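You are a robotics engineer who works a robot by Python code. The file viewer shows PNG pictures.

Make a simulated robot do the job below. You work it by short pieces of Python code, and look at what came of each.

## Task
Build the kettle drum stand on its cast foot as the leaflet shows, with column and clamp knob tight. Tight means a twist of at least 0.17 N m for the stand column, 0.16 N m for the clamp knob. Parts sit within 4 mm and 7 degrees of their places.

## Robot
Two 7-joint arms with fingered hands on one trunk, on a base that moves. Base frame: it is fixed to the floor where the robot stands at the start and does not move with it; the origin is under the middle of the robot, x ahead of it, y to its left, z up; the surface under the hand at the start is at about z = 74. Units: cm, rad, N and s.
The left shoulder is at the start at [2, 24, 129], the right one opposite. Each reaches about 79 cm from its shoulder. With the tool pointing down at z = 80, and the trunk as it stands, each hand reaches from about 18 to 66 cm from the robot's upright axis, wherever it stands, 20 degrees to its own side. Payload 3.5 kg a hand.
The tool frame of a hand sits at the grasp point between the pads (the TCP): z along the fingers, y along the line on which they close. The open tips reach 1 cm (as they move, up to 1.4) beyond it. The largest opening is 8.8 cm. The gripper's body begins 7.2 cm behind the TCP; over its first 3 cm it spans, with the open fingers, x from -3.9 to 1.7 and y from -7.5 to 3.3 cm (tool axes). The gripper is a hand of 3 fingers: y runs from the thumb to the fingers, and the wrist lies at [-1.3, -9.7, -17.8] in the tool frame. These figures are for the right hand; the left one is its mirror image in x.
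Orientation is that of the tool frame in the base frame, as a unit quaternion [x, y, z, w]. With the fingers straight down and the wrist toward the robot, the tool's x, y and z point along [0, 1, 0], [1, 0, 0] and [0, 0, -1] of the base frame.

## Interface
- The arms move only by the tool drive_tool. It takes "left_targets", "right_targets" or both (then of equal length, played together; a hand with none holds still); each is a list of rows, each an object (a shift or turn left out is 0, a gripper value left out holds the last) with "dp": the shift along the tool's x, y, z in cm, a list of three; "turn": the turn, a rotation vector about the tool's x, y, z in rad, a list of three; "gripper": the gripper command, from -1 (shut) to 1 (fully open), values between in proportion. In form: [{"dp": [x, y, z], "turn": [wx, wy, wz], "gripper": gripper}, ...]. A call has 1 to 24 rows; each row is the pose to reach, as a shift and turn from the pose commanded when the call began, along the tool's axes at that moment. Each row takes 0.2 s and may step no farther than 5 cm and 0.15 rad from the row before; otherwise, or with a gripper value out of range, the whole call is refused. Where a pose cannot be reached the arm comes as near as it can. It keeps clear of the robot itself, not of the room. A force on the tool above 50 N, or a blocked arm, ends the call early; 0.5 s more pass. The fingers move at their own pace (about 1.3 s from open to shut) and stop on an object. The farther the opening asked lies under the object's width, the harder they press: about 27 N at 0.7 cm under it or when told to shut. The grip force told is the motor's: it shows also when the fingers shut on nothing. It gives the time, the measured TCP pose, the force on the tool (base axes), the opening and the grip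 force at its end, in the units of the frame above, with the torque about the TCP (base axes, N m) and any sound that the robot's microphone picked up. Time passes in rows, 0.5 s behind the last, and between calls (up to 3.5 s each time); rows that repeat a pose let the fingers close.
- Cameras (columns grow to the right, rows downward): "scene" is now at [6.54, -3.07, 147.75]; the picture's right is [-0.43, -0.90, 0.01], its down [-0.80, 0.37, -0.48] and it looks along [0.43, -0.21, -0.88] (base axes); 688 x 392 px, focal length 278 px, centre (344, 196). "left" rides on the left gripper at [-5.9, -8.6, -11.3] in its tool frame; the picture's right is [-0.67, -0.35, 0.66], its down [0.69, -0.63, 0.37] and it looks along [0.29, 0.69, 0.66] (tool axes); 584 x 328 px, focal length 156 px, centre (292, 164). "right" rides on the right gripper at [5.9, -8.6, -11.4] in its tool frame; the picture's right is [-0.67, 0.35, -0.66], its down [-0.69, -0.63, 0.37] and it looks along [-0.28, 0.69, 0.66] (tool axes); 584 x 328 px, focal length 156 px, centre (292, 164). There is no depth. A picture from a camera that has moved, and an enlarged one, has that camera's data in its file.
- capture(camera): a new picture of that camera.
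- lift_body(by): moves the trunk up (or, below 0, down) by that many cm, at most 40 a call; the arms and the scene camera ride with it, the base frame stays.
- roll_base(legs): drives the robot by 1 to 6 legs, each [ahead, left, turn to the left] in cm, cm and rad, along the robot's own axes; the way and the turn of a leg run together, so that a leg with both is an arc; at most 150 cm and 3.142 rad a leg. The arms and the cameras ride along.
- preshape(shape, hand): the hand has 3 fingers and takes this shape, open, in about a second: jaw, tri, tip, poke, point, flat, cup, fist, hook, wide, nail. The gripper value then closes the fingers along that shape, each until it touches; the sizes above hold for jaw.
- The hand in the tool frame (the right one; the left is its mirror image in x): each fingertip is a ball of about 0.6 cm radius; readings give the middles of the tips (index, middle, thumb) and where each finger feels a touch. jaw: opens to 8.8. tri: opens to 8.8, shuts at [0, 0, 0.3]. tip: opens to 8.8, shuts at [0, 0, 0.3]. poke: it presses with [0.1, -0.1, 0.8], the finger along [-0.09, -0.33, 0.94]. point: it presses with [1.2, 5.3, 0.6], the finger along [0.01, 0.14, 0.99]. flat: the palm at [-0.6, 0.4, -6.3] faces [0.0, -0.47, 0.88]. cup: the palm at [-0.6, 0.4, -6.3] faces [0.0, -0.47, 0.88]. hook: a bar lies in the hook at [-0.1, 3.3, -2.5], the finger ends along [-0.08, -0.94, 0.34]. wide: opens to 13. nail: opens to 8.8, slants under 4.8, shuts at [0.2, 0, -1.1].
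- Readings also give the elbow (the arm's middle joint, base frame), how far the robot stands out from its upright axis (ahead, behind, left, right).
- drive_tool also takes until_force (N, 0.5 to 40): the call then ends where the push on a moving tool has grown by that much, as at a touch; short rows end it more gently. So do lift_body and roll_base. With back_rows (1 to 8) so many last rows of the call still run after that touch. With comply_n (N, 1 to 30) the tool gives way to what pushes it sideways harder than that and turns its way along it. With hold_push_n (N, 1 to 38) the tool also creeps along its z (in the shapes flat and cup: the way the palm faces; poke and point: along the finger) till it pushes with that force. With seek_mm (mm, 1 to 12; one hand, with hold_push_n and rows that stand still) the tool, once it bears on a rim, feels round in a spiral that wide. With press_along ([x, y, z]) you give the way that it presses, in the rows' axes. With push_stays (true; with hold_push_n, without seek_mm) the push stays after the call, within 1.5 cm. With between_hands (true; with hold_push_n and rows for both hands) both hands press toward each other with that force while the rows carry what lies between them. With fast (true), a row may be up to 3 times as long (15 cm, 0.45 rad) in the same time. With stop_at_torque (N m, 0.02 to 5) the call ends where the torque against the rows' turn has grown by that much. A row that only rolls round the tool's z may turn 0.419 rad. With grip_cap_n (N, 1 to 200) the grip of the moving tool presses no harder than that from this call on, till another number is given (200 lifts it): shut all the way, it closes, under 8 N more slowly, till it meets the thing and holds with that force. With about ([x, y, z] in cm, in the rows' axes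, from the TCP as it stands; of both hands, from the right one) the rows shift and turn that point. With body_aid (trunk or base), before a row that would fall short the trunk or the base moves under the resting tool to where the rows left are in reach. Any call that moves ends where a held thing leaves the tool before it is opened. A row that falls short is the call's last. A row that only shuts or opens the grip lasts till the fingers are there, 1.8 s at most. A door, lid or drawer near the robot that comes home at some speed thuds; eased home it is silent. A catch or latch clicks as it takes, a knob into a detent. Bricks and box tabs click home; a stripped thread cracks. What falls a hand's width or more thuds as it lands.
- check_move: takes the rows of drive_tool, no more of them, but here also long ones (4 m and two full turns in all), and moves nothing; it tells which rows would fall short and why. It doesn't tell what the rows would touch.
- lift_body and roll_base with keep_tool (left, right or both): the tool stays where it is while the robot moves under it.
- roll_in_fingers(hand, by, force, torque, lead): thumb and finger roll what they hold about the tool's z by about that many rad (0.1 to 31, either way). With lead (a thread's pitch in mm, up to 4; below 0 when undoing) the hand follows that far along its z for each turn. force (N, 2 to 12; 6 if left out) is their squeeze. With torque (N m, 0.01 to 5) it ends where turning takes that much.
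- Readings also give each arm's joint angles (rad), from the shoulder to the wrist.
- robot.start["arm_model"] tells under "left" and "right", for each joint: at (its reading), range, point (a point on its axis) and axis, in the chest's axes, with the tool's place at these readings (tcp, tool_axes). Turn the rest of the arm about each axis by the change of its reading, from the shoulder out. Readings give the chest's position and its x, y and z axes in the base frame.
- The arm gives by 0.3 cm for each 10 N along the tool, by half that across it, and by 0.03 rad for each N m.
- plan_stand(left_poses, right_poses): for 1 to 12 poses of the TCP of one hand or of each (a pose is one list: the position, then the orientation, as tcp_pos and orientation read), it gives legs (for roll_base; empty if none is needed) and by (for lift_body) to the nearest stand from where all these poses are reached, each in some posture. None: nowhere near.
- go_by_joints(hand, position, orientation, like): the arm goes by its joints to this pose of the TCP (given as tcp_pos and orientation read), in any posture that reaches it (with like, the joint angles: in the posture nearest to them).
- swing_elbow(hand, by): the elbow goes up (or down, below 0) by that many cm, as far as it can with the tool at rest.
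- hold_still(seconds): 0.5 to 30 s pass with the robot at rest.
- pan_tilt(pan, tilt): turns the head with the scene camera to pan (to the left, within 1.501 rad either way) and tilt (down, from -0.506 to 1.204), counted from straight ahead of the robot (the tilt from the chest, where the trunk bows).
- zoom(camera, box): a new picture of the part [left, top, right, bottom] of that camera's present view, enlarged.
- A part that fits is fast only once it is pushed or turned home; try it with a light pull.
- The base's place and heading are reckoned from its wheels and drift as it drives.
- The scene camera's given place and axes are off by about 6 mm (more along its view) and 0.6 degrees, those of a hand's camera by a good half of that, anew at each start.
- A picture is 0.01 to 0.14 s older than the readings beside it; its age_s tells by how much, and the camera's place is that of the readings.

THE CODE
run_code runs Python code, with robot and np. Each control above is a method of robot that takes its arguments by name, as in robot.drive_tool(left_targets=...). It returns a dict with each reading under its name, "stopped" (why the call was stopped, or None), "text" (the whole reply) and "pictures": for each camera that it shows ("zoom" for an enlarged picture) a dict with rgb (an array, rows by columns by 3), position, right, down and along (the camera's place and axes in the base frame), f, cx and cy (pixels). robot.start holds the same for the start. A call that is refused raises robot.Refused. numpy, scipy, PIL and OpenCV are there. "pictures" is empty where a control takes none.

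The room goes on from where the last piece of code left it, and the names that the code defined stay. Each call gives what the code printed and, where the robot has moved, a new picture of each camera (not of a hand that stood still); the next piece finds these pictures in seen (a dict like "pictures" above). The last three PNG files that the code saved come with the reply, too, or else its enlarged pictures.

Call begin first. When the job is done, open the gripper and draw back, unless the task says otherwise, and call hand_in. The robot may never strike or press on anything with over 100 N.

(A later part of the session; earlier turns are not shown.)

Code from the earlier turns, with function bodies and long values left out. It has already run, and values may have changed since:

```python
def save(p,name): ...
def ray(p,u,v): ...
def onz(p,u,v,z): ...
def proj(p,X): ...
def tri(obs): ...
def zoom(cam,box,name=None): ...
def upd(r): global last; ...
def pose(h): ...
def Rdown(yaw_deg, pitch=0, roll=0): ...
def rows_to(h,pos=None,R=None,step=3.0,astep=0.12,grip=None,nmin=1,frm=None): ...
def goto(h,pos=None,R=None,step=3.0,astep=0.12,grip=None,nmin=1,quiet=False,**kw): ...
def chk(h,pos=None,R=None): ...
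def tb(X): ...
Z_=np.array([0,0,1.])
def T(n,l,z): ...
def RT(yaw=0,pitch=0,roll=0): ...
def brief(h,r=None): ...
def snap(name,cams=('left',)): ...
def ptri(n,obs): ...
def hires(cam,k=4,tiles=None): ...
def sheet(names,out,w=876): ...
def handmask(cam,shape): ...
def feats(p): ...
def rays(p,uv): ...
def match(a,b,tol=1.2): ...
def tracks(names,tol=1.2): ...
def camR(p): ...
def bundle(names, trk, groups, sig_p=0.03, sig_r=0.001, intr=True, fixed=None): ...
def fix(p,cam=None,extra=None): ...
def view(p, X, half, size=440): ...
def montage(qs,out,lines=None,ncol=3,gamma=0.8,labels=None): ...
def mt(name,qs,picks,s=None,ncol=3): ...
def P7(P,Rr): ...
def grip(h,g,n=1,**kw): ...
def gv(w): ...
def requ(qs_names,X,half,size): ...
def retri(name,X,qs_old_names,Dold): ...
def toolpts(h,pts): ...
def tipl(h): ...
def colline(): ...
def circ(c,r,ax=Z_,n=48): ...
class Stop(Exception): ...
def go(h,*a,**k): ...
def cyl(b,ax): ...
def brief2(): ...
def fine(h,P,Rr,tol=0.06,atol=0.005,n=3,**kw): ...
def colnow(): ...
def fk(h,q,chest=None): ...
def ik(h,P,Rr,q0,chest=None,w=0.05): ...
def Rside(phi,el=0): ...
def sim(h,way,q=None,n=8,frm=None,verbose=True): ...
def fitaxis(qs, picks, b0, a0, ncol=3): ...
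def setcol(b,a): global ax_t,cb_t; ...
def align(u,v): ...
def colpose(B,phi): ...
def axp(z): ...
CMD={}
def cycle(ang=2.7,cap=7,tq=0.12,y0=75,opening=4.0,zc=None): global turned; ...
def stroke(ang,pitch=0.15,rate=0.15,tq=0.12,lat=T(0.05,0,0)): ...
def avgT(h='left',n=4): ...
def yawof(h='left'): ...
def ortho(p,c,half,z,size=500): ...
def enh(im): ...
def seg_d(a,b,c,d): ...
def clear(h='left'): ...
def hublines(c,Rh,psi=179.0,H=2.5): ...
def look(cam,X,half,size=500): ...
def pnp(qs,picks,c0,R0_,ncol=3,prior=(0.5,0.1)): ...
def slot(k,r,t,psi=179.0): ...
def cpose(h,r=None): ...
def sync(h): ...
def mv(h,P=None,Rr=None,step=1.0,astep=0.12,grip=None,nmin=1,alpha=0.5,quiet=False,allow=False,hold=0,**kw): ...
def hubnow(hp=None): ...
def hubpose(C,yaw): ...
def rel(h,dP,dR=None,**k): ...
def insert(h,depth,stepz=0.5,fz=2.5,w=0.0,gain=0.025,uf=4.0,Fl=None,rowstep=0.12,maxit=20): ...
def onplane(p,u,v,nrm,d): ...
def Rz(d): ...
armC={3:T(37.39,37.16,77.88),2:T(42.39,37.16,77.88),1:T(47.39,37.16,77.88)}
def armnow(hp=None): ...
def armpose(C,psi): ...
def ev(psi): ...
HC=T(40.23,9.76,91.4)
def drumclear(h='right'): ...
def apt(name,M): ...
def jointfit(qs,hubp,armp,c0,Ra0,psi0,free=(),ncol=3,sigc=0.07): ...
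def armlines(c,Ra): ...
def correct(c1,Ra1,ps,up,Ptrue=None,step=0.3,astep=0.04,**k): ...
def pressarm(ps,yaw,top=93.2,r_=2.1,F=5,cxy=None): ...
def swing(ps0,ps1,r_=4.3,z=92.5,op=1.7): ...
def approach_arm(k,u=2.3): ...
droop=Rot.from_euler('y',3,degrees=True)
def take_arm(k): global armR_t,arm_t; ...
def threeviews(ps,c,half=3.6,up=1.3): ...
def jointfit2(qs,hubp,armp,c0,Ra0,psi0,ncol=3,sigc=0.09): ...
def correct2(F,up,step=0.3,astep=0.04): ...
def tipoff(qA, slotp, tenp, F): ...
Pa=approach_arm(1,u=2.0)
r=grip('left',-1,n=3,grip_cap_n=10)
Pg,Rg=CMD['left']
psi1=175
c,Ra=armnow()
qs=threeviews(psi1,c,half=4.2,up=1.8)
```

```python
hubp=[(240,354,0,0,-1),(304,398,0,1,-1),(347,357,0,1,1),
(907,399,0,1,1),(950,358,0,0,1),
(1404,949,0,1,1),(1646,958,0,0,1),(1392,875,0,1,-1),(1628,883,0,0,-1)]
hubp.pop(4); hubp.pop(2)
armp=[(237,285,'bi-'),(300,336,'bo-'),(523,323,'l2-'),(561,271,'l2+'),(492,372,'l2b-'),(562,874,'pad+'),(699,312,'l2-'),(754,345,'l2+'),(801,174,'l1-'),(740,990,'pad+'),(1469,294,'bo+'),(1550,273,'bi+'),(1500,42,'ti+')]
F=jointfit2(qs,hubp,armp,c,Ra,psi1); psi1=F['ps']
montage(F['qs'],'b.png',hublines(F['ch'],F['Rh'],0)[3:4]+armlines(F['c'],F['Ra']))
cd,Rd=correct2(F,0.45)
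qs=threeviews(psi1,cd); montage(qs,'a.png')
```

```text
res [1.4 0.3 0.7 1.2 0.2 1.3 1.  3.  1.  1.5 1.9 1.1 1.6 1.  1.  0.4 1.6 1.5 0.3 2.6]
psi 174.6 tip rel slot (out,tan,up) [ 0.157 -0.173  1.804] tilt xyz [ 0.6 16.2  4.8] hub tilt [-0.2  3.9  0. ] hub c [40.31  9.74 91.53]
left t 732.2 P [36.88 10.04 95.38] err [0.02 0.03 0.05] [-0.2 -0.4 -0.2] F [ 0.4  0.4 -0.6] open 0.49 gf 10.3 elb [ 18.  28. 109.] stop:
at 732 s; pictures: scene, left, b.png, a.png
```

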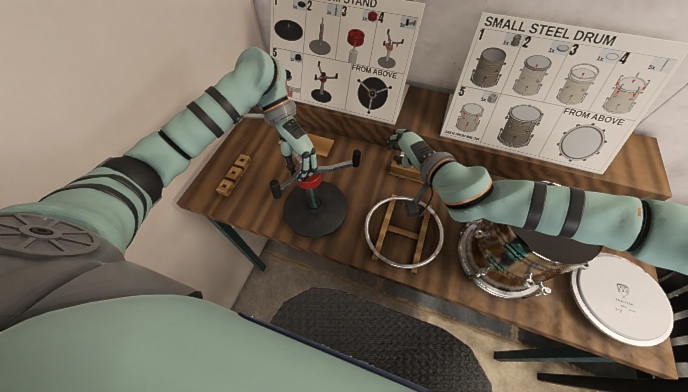

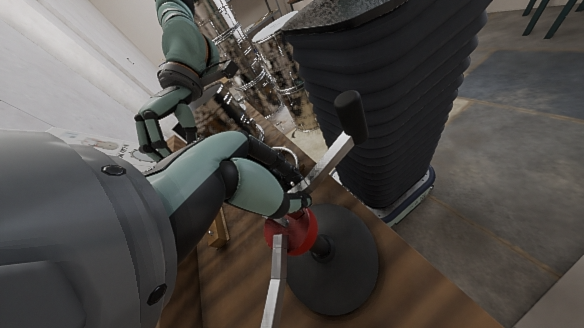

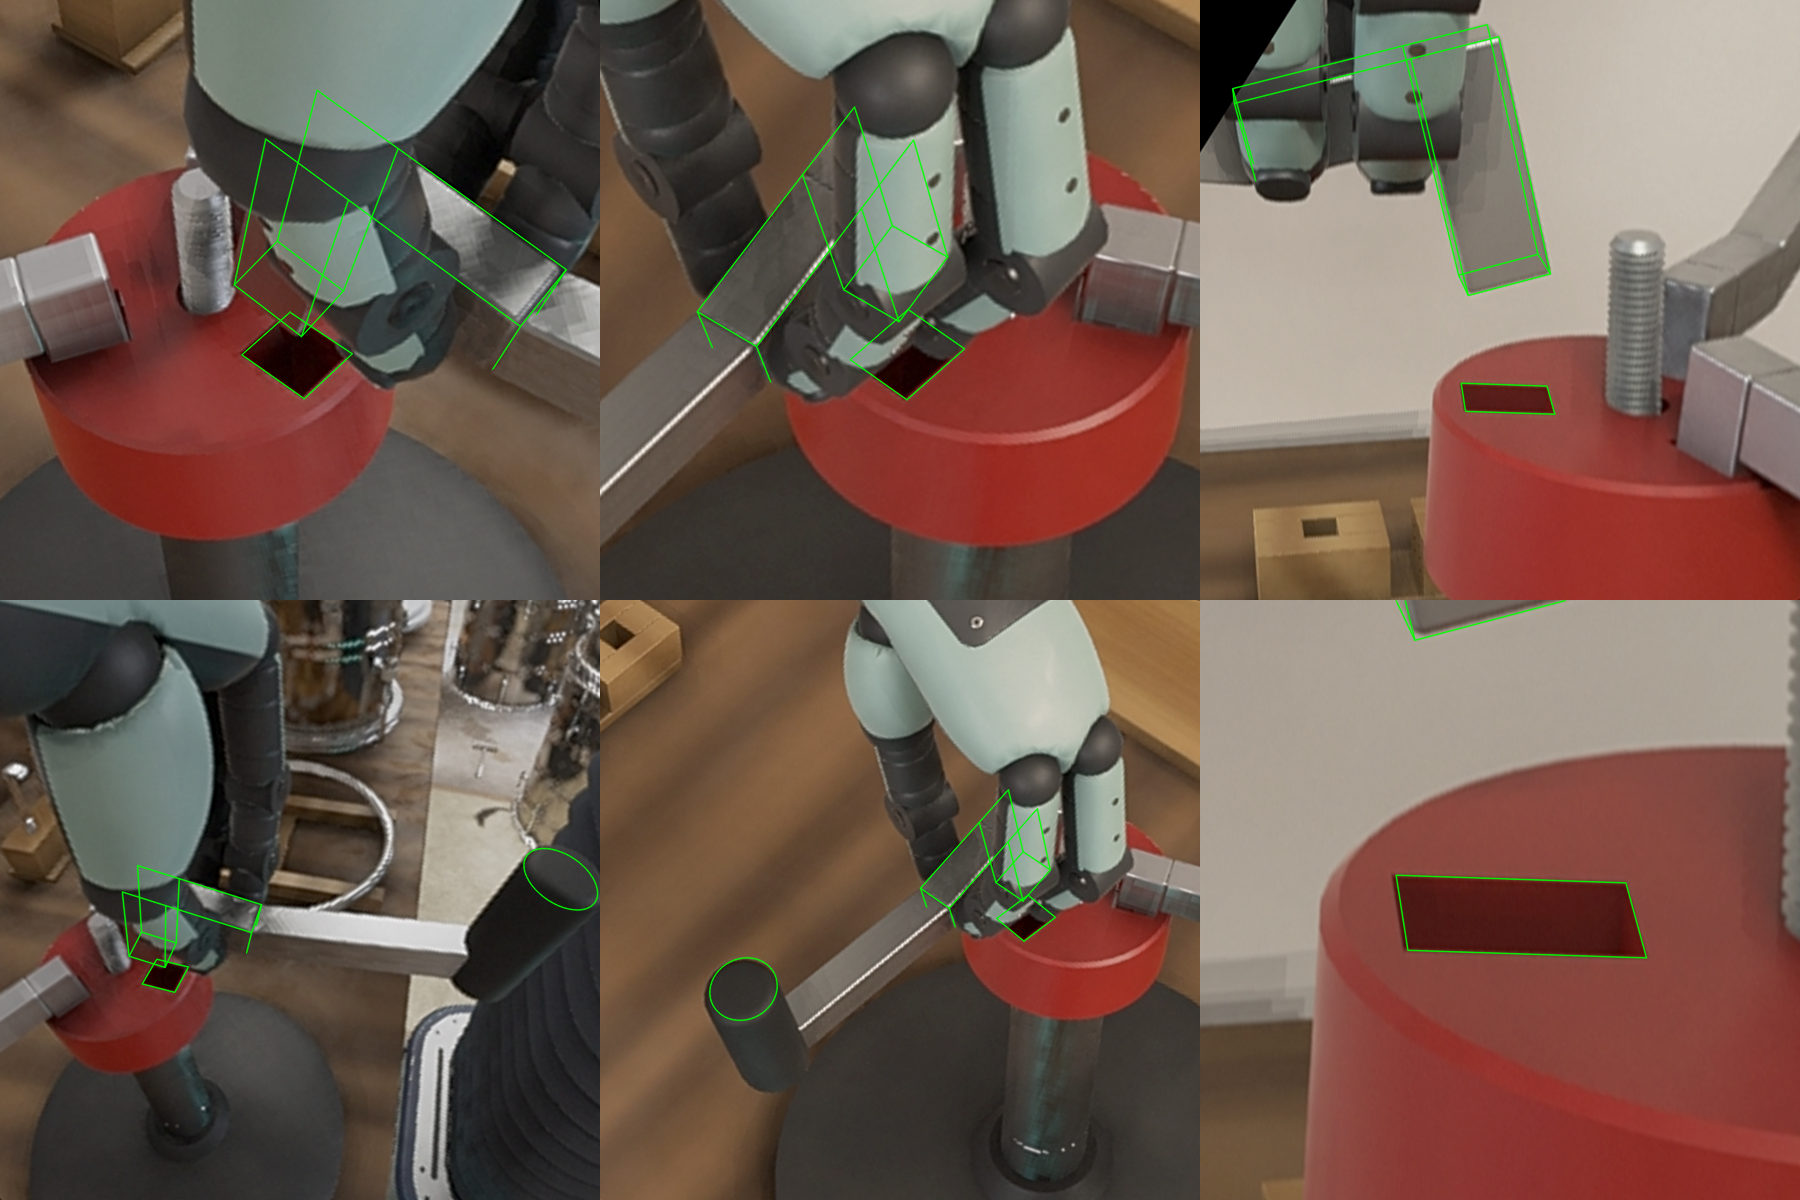

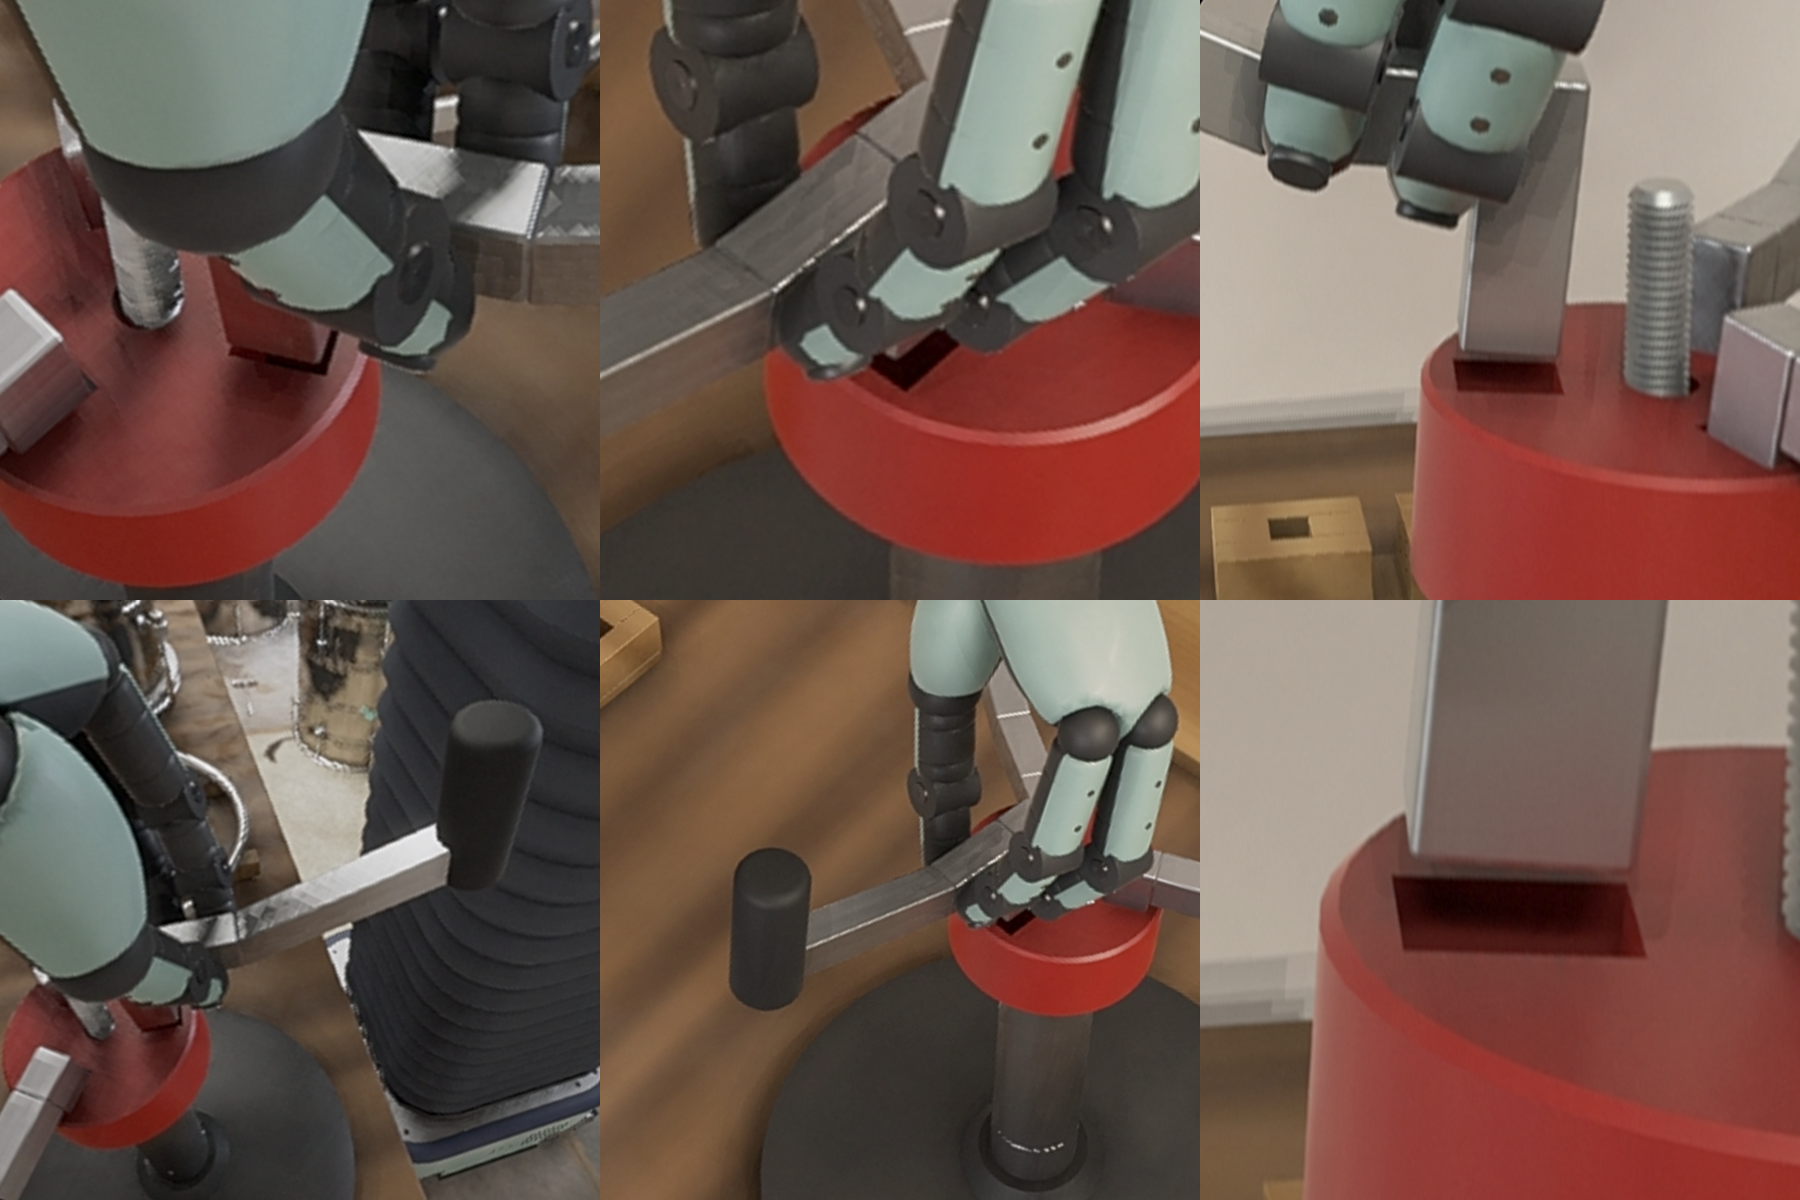

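```python
hubp=[(229,354,0,0,-1),(326,375,0,1,-1),(906,392,0,1,1),
(1404,949,0,1,1),(1646,958,0,0,1),(1392,875,0,1,-1),(1628,883,0,0,-1)]
armp=[(228,345,'bi-'),(316,365,'bo-'),(531,237,'l2-'),(550,168,'l2+'),(526,301,'l2b-'),(497,722,'pad+'),(716,248,'l2-'),(776,290,'l2+'),(861,131,'l1-'),(772,872,'pad+'),(897,360,'bo+'),(1416,868,'bo+'),(1635,877,'bi+'),(1587,87,'ti+')]
F=jointfit2(qs,hubp,armp,cd,Rd,psi1); psi1=F['ps']
cd,Rd=correct2(F,0.12,step=0.08,astep=0.03)
Xs=HC+1.9*ev(psi1)+Z_*0.3
qA=[look('left',Xs,1.6,600),look('scene',Xs,1.6,600),look('right',Xs,1.6,600)]
montage(qA,'a.png')
```

```text
res [0.2 0.9 0.6 0.4 0.7 1.1 0.9 2.2 1.8 1.2 1.7 0.6 2.5 2.1 0.6 1.6 2.2 0.4 1.6 1.  1.5]
psi 174.1 tip rel slot (out,tan,up) [-0.    -0.143  0.4  ] tilt xyz [-2.  -1.3 -1.2] hub tilt [-0.2  3.8  0. ] hub c [40.31  9.73 91.58]
left t 733.5 P [36.86  9.96 95.04] err [0.1  0.02 0.02] [ 0.1 -0.3 -0.1] F [-0.2 -0.8 -0.4] open 0.49 gf 9.8 elb [ 17.  28. 108.] stop:
at 733 s; pictures: scene, left, a.png
```

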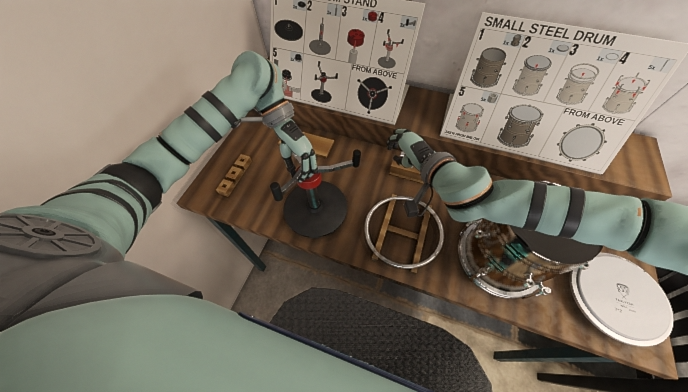

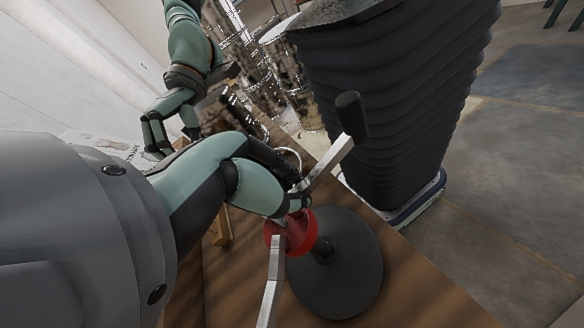

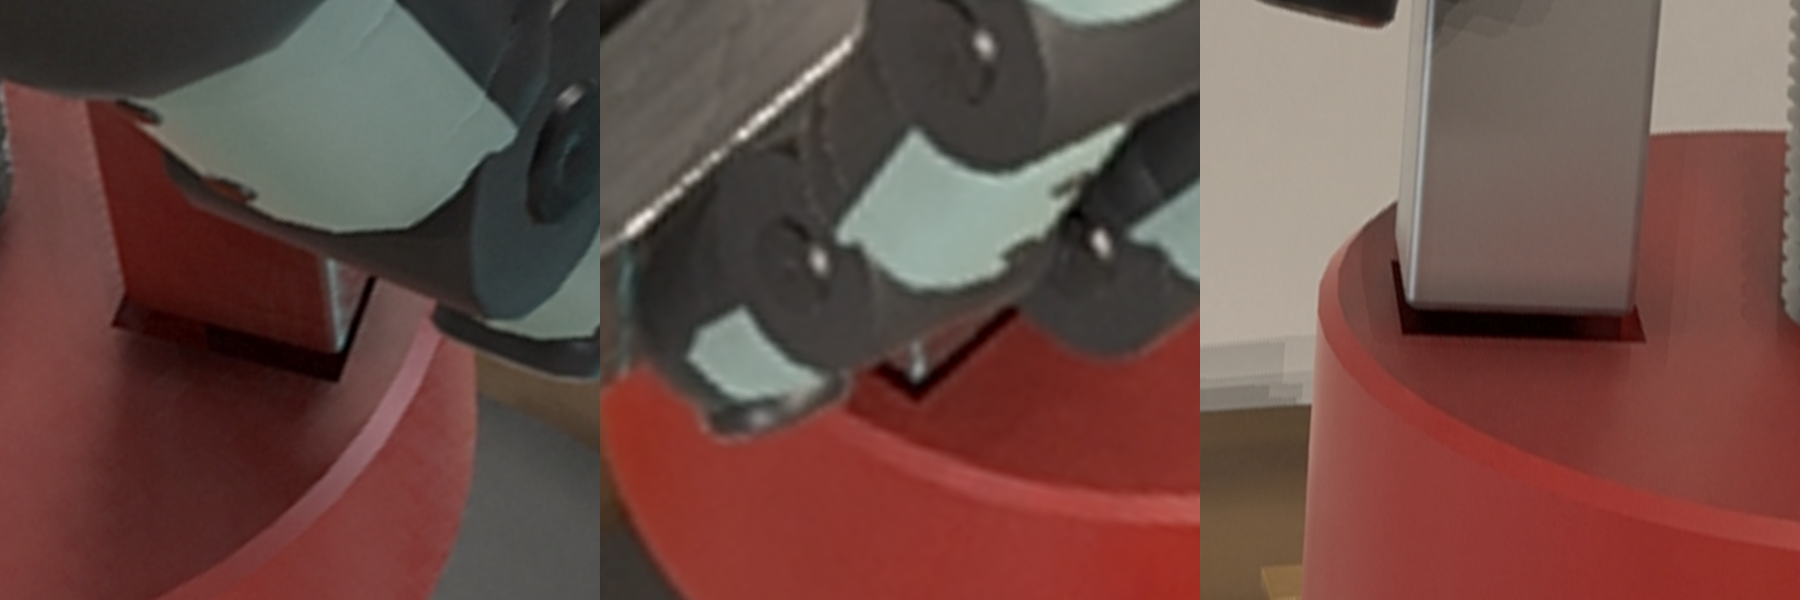

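```python
print(tb(Xs), tb(cpose('left')[0]))
qA2=[look('left',Xs,1.6,600),look('right',Xs,1.6,600),look('scene',Xs,1.6,600)]
montage(qA2,'a.png')
```

```text
[38.34   9.956 91.7  ] [36.864  9.958 95.037]
at 733 s; pictures: a.png
```

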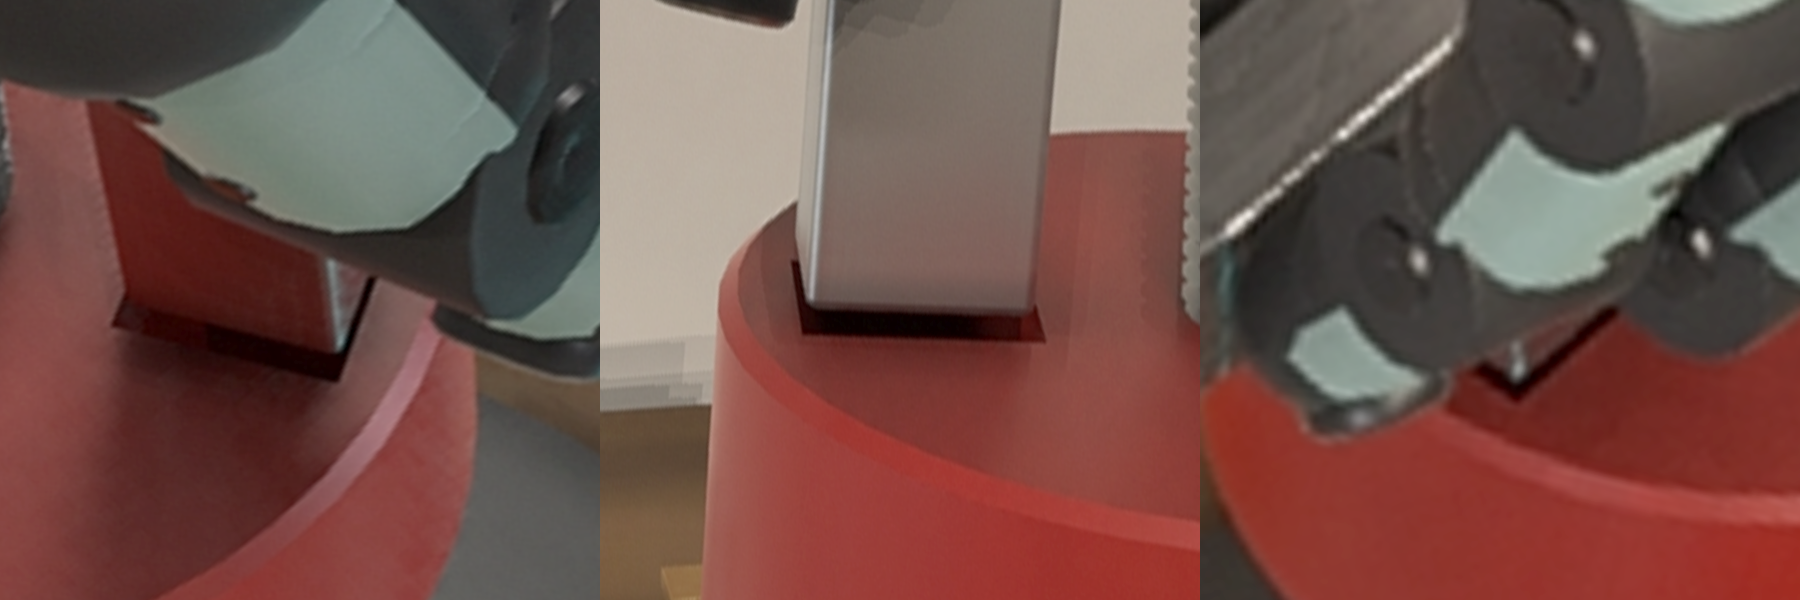

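```python
o=tipoff(qA,[(111,327,0,-1),(339,381,1,-1),(1402,334,1,1),(1646,342,0,1),(1391,260,1,-1)],[(124,297,'bi-'),(333,354,'bo-'),(1412,309,'bo+'),(1633,316,'bi+')],F)
print(o, tb(F['Rh'].apply([1,0,0])), tb(F['Rh'].apply([0,1,0])), tb(F['Rh'].apply([0,0,1])))
```

```text
tip (out,tan,up) [0.006 0.038 0.141] res [1.5 1.6 0.3 1.8 1.1 0.7 1.  0.8 1.4]
[0.006 0.038 0.141] [-0.992  0.103  0.066] [-0.103 -0.995  0.01 ] [0.067 0.003 0.998]
at 733 s; pictures: none, as the robot has not moved
```

```python
rel('left',F['Rh'].apply([0,-0.035,0]),step=0.05)
r=rel('left',F['Rh'].apply([0,0,-0.4]),step=0.07,until_force=2.5,allow=True)
r=upd(robot.hold_still(seconds=0.6)); print(tb(r['left_mean force']))
qB=[look('left',Xs,1.6,600),look('right',Xs,1.6,600),look('scene',Xs,1.6,600)]
montage(qB,'a.png')
```

```text
left t 733.8 P [36.79 10.02 95.07] err [0.02 0.05 0.05] [ 0.2 -0.1 -0.2] F [-0.3 -0.3 -0.7] open 0.49 gf 9.5 elb [ 18.  28. 108.] stop: 
left t 735.3 P [36.77 10.02 94.55] err [ 0.02  0.05 -0.07] [ 0.2 -0.2 -0.1] F [-0.5  0.  -0.7] open 0.55 gf 10.1 elb [ 17.  28. 107.] stop: 
[-0.082  0.344 -0.49 ]
at 736 s; pictures: scene, left, a.png
```

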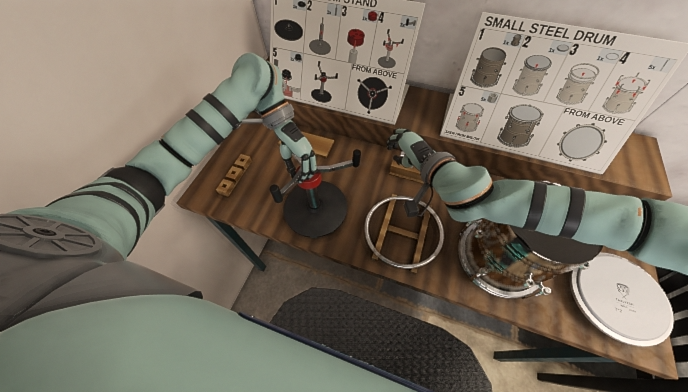

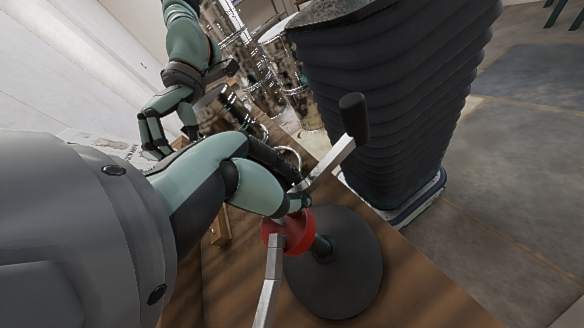

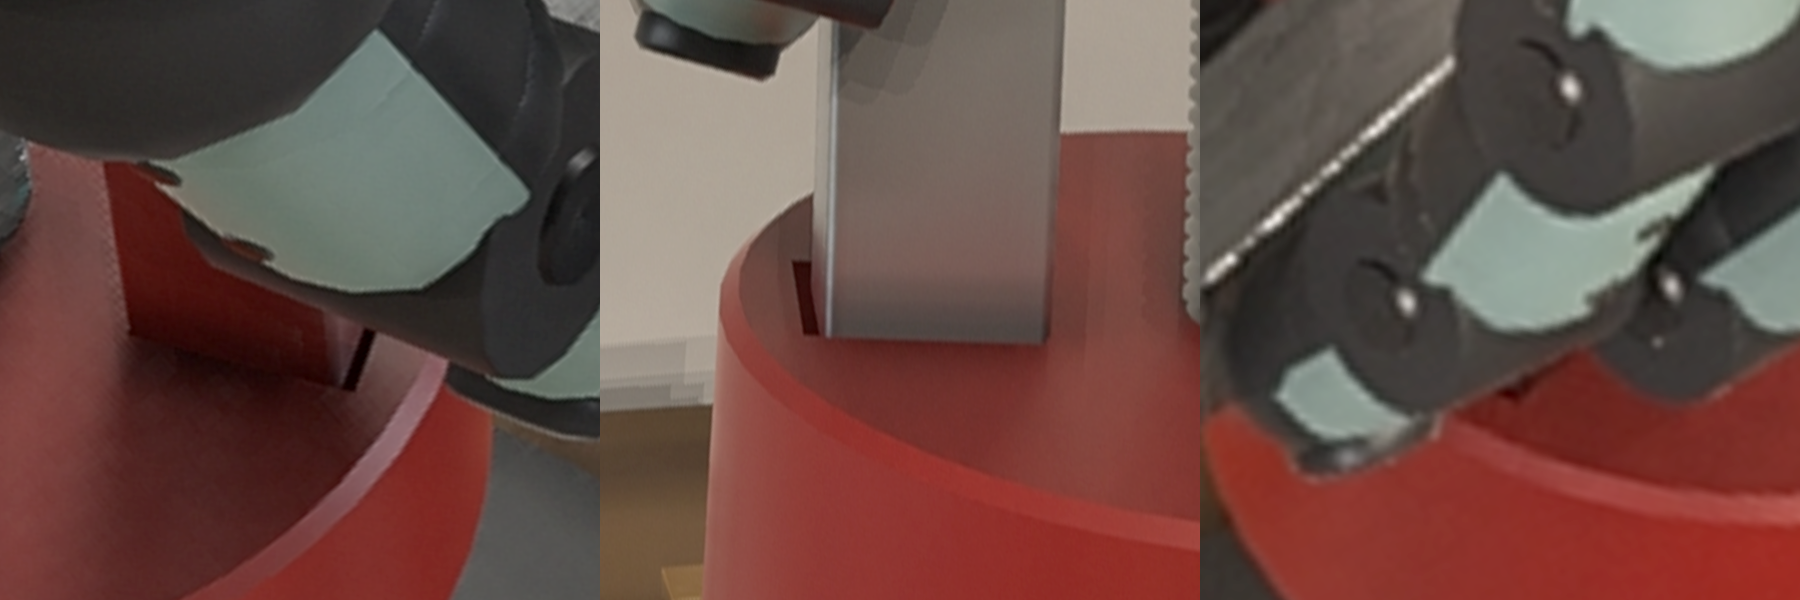

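```python
rel('left',F['Rh'].apply([0.05,0,0]),step=0.05)
print(insert('left',1.8,stepz=0.45,fz=1.2,w=0.4,uf=3.5,rowstep=0.1,maxit=6))
Xc_=Xs+Z_*0.6
qB=[look('left',Xc_,2.6,600),look('right',Xc_,2.6,600),look('scene',Xc_,2.6,600)]
montage(qB,'a.png')
```

```text
left t 736.4 P [36.77 10.01 94.56] err [ 0.07  0.04 -0.06] [ 0.1 -0.2 -0.1] F [-0.1  0.9 -1. ] open 0.55 gf 9.9 elb [ 17.  28. 107.] stop: 
  sunk 0.37 P [36.68  9.98 94.2 ] F [ 0.1  0.4 -0.2] T [-0.05  0.   -0.03] open 0.55
  sunk 0.93 P [36.69  9.94 93.64] F [ 0.  -0.1 -0.6] T [-0.01  0.01  0.01] open 0.56
  sunk 1.26 P [36.68 10.02 93.3 ] F [-0.6  0.4 -0. ] T [-0.06 -0.01 -0.01] open 0.54
  sunk 1.63 P [36.66  9.96 92.94] F [-1.1 -0.   0.6] T [ 0.   -0.01 -0.01] open 0.54
  sunk 1.67 P [36.67  9.91 92.9 ] F [-1.6  0.2  1.3] T [ 0.01 -0.03  0.  ] open 0.54
True
at 745 s; pictures: scene, left, a.png
```

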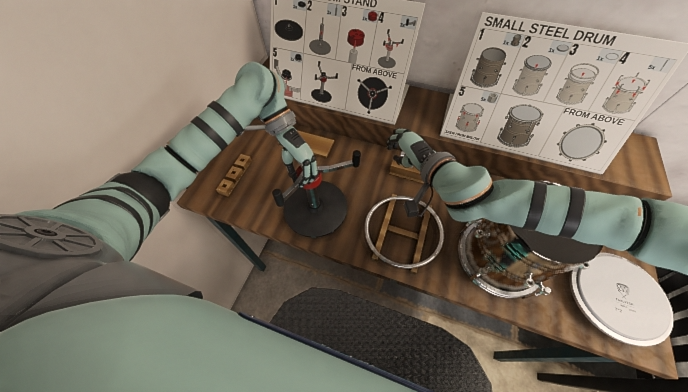

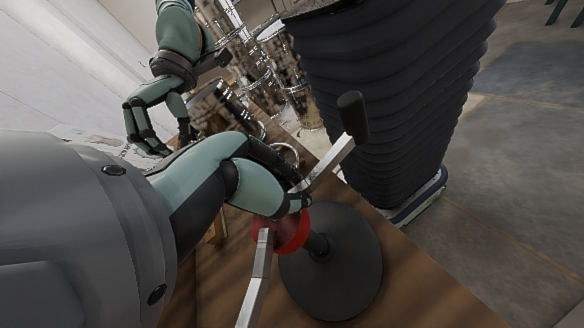

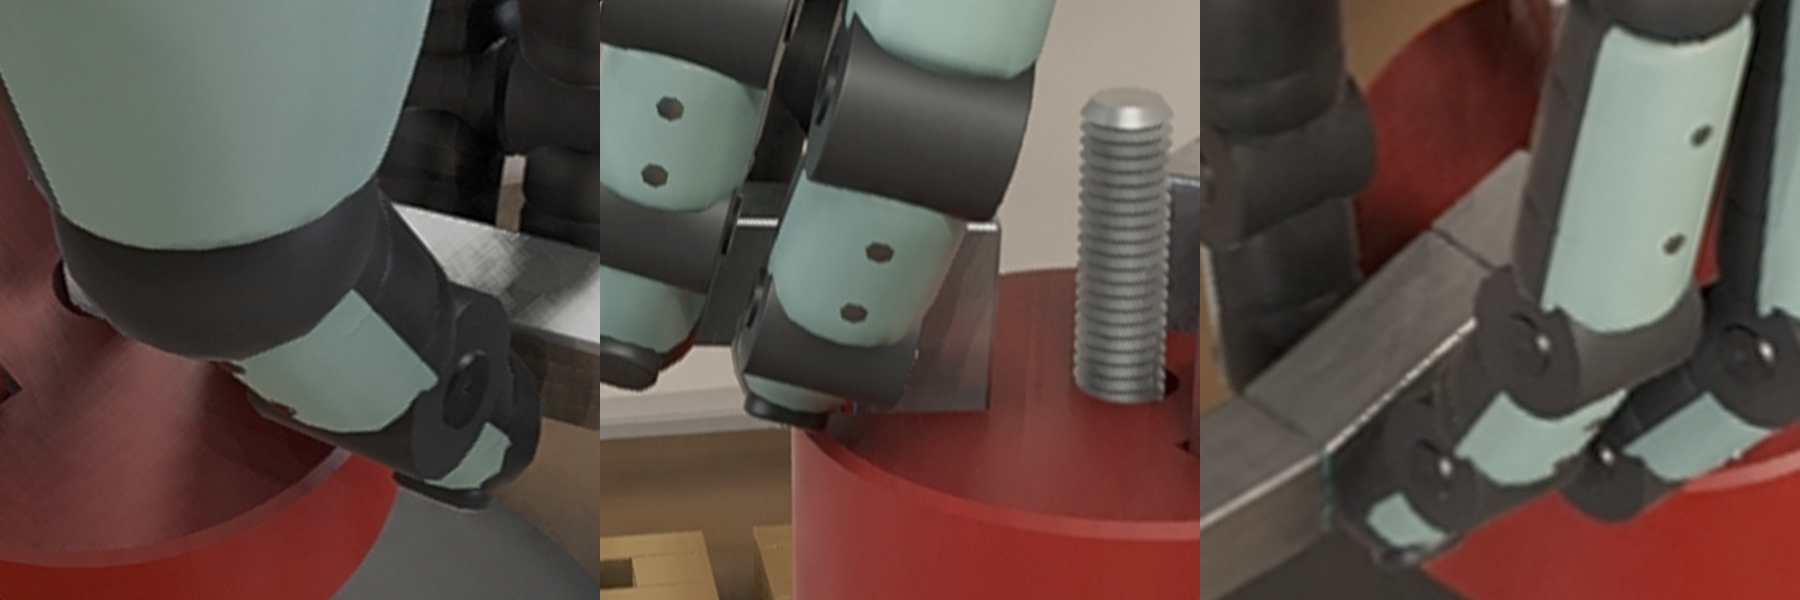

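```python
grip('left',gv(2.4))
rel('left',Z_*7,step=0.6,until_force=4)
Xh=np.array([HC[0],HC[1],92.4])
qB=[look('left',Xh,4,600),look('right',Xh,4,600),look('scene',Xh,4,600)]
montage(qB,'a.png')
```

```text
left t 749.5 P [36.69 10.02 99.8 ] err [0.04 0.02 0.04] [ 0.2 -0.2 -0.1] F [-0.3  0.4  0.1] open 2.39 gf 0.0 elb [ 18.  29. 110.] stop:
at 749 s; pictures: scene, left, a.png
```

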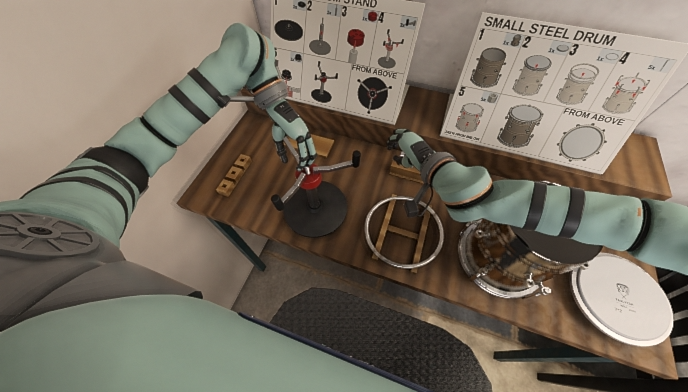

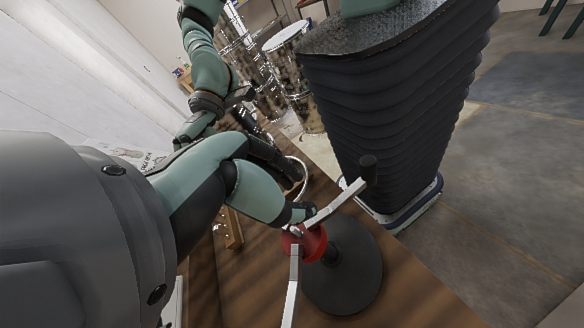

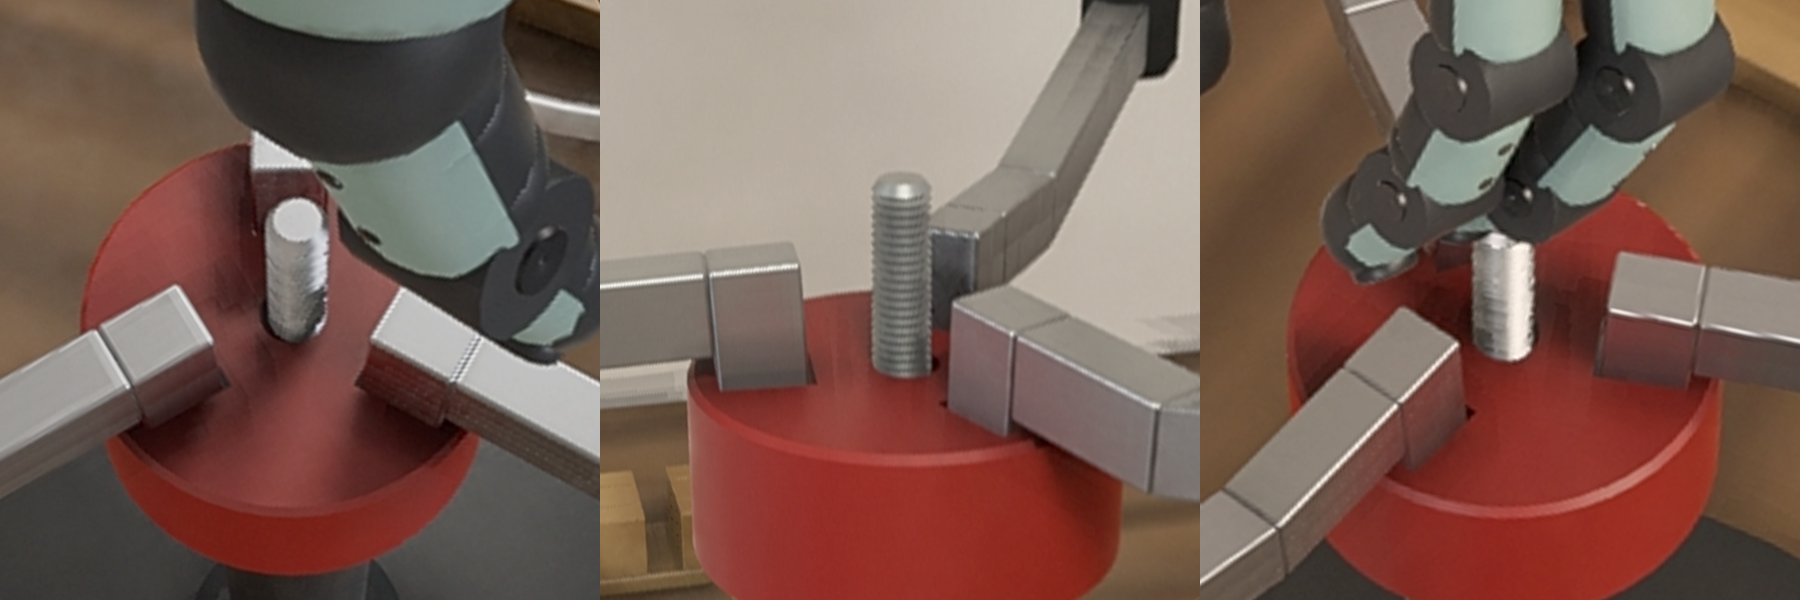

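```python
a=mt('a3 top',qB,[(800,262),(1461,340)]); b=mt('a3 bot',qB,[(806,384),(1469,412)])
c_=mt('a2 top',qB,[(952,302),(1608,316)]); d_=mt('a2 bot',qB,[(948,410),(1597,375)])
print(np.linalg.norm(a-b),np.linalg.norm(c_-d_))
qC=[look('right',HC+1.9*ev(p_)+Z_*0.7,1.6,600) for p_ in (174,54,-66)]
montage(qC,'a.png')
```

```text
a3 top [38.87  9.47 93.18] [0.04 0.04]
a3 bot [38.93  9.41 91.51] [0.07 0.07]
a2 top [40.5   8.21 92.91] [0.01 0.01]
a2 bot [40.54  8.4  91.36] [0.01 0.01]
1.6777457900427823 1.5641759498531775
at 749 s; pictures: a.png
```

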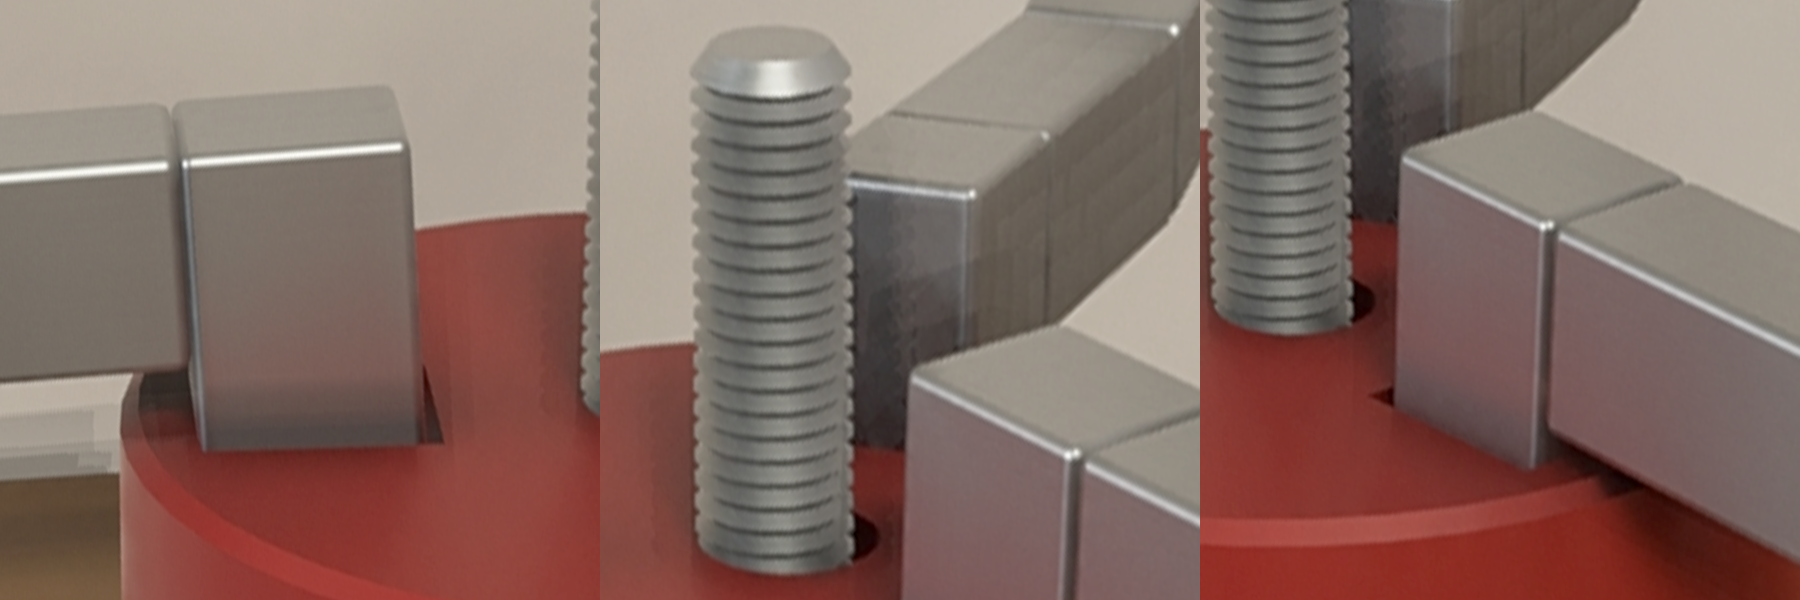

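```python
rel('left',Z_*2,step=1.0)
upd(robot.preshape(shape='poke',hand='left')); sync('left')
print(robot.check_move(left_targets=rows_to('left',HC+2.1*ev(174)+Z_*5,RT(-96),step=20,astep=0.5))['text'][:300])
Xt=HC+1.95*ev(174); Xt[2]=93.1
Rr=RT(-96); off=Rr.apply([-0.06,0.5,0.95])
mv('left',Xt+Z_*3-off,Rr,step=1.0,astep=0.1)
mv('left',Xt+Z_*0.6-off,Rr,step=0.5,until_force=3)
qp=[look('right',Xt,2.6,600),look('scene',Xt,2.6,600),look('left',Xt,2.6,600)]
montage(qp,'a.png')
```

```text
left t 750.2 P [ 36.61   9.94 101.82] err [-0.05 -0.05  0.06] [ 0.2 -0.2 -0.1] F [-0.  -0.5  0. ] open 2.39 gf 0.0 elb [ 19.  30. 111.] stop: 
every row is in reach
left fingertips at the last pose, as now bent (base frame): [[38.9, -4.9, 96.0], [40.0, -4.9, 99.9], [38.3, -4.4, 99.5]]
left t 753.5 P [38.34 10.63 97.02] err [-0.06  0.18 -0.03] [-0.1  0.1 -0.1] F [-0.4  0.2  0.2] open 0.0 gf 0.1 elb [ 15.  28. 105.] stop: 
left t 754.9 P [38.48 10.34 94.68] err [ 0.08 -0.11  0.03] [-0.1  0.2 -0.1] F [-0.4  0.7  0.4] open 0.0 gf 0.0 elb [ 14.  27. 104.] stop:
at 755 s; pictures: scene, left, a.png
```

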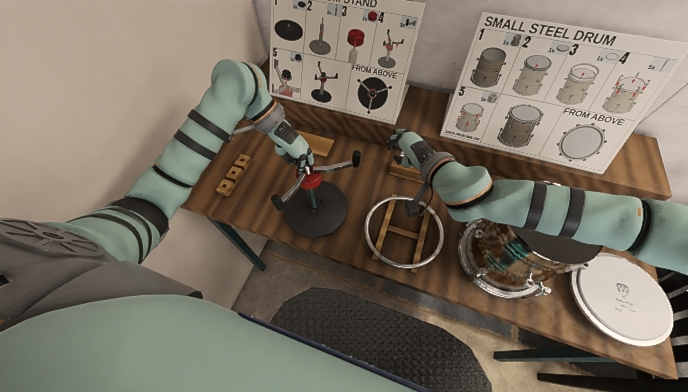

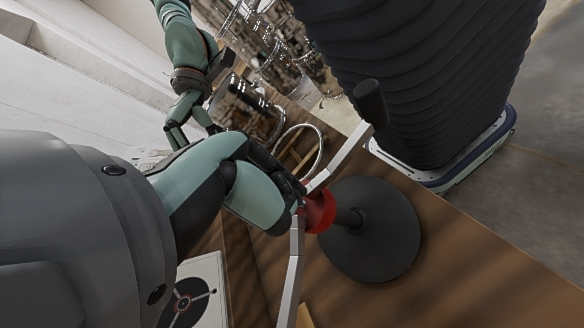

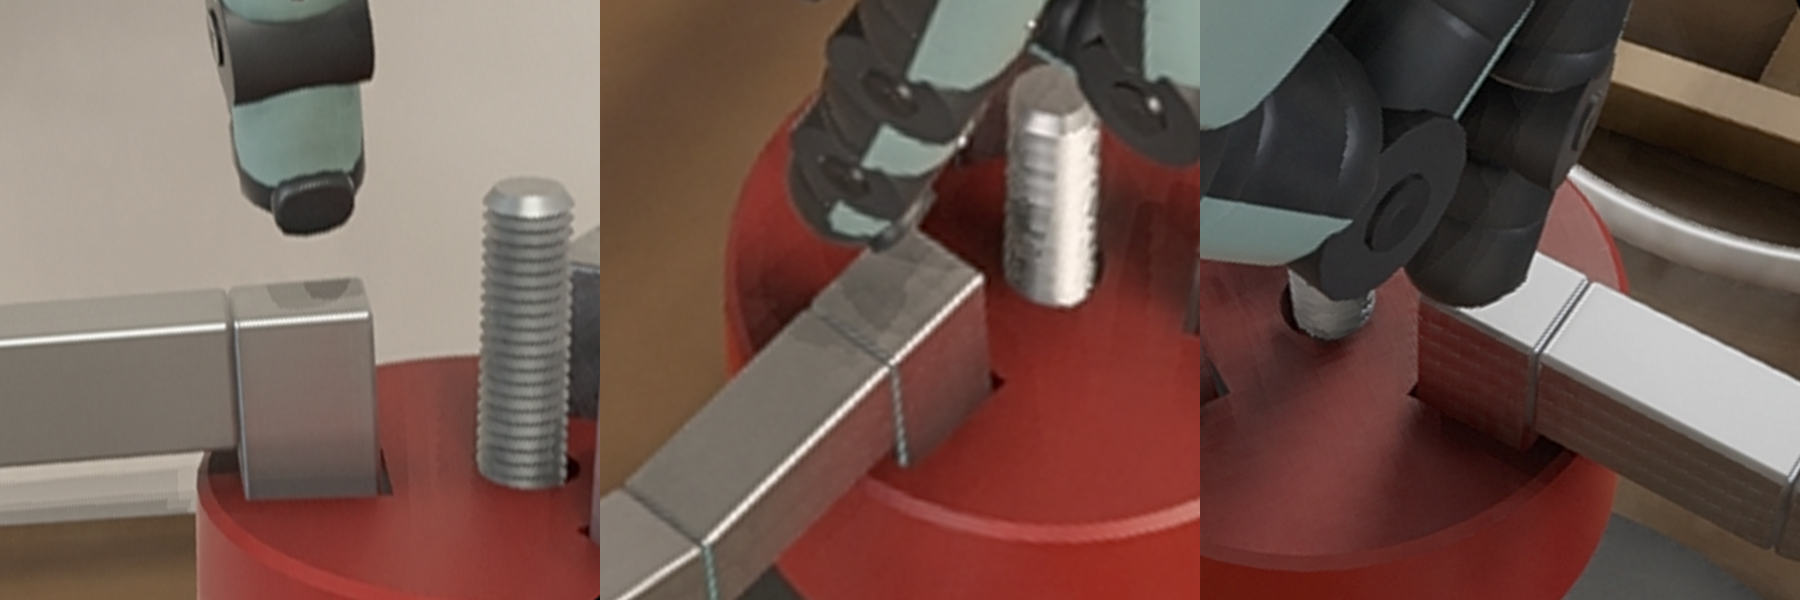

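```python
r=rel('left',-Z_*1.3,step=0.07,until_force=5,allow=True)
r=upd(robot.hold_still(seconds=0.6)); print('F',tb(r['left_mean force']),r.get('left_touch'))
q1=look('right',HC+1.9*ev(174)+Z_*0.7,1.6,600)
rel('left',Z_*2,step=0.3)
qC=[q1]+[look('right',HC+1.9*ev(p_)+Z_*0.7,1.6,600) for p_ in (174,-66)]
montage(qC,'a.png')
```

```text
left t 758.5 P [38.52 10.15 94.  ] err [ 0.07 -0.25  0.63] [-0.1 -0.1  0. ] F [-0.4 -0.4  1.8] open 0.0 gf 0.0 elb [ 14.  26. 104.] stop: stopped in row 16 (left hand): the force on the tool changed by as muc
F [-0.312 -0.628  2.14 ] [[-0.41, 0.18, 0.91], None, None]
left t 760.9 P [38.46 10.4  95.74] err [-0.06  0.25 -0.26] [ 0.1  0.1 -0. ] F [ 0.1  0.1 -0.3] open 0.0 gf 0.1 elb [ 14.  27. 105.] stop:
at 761 s; pictures: scene, left, a.png
```

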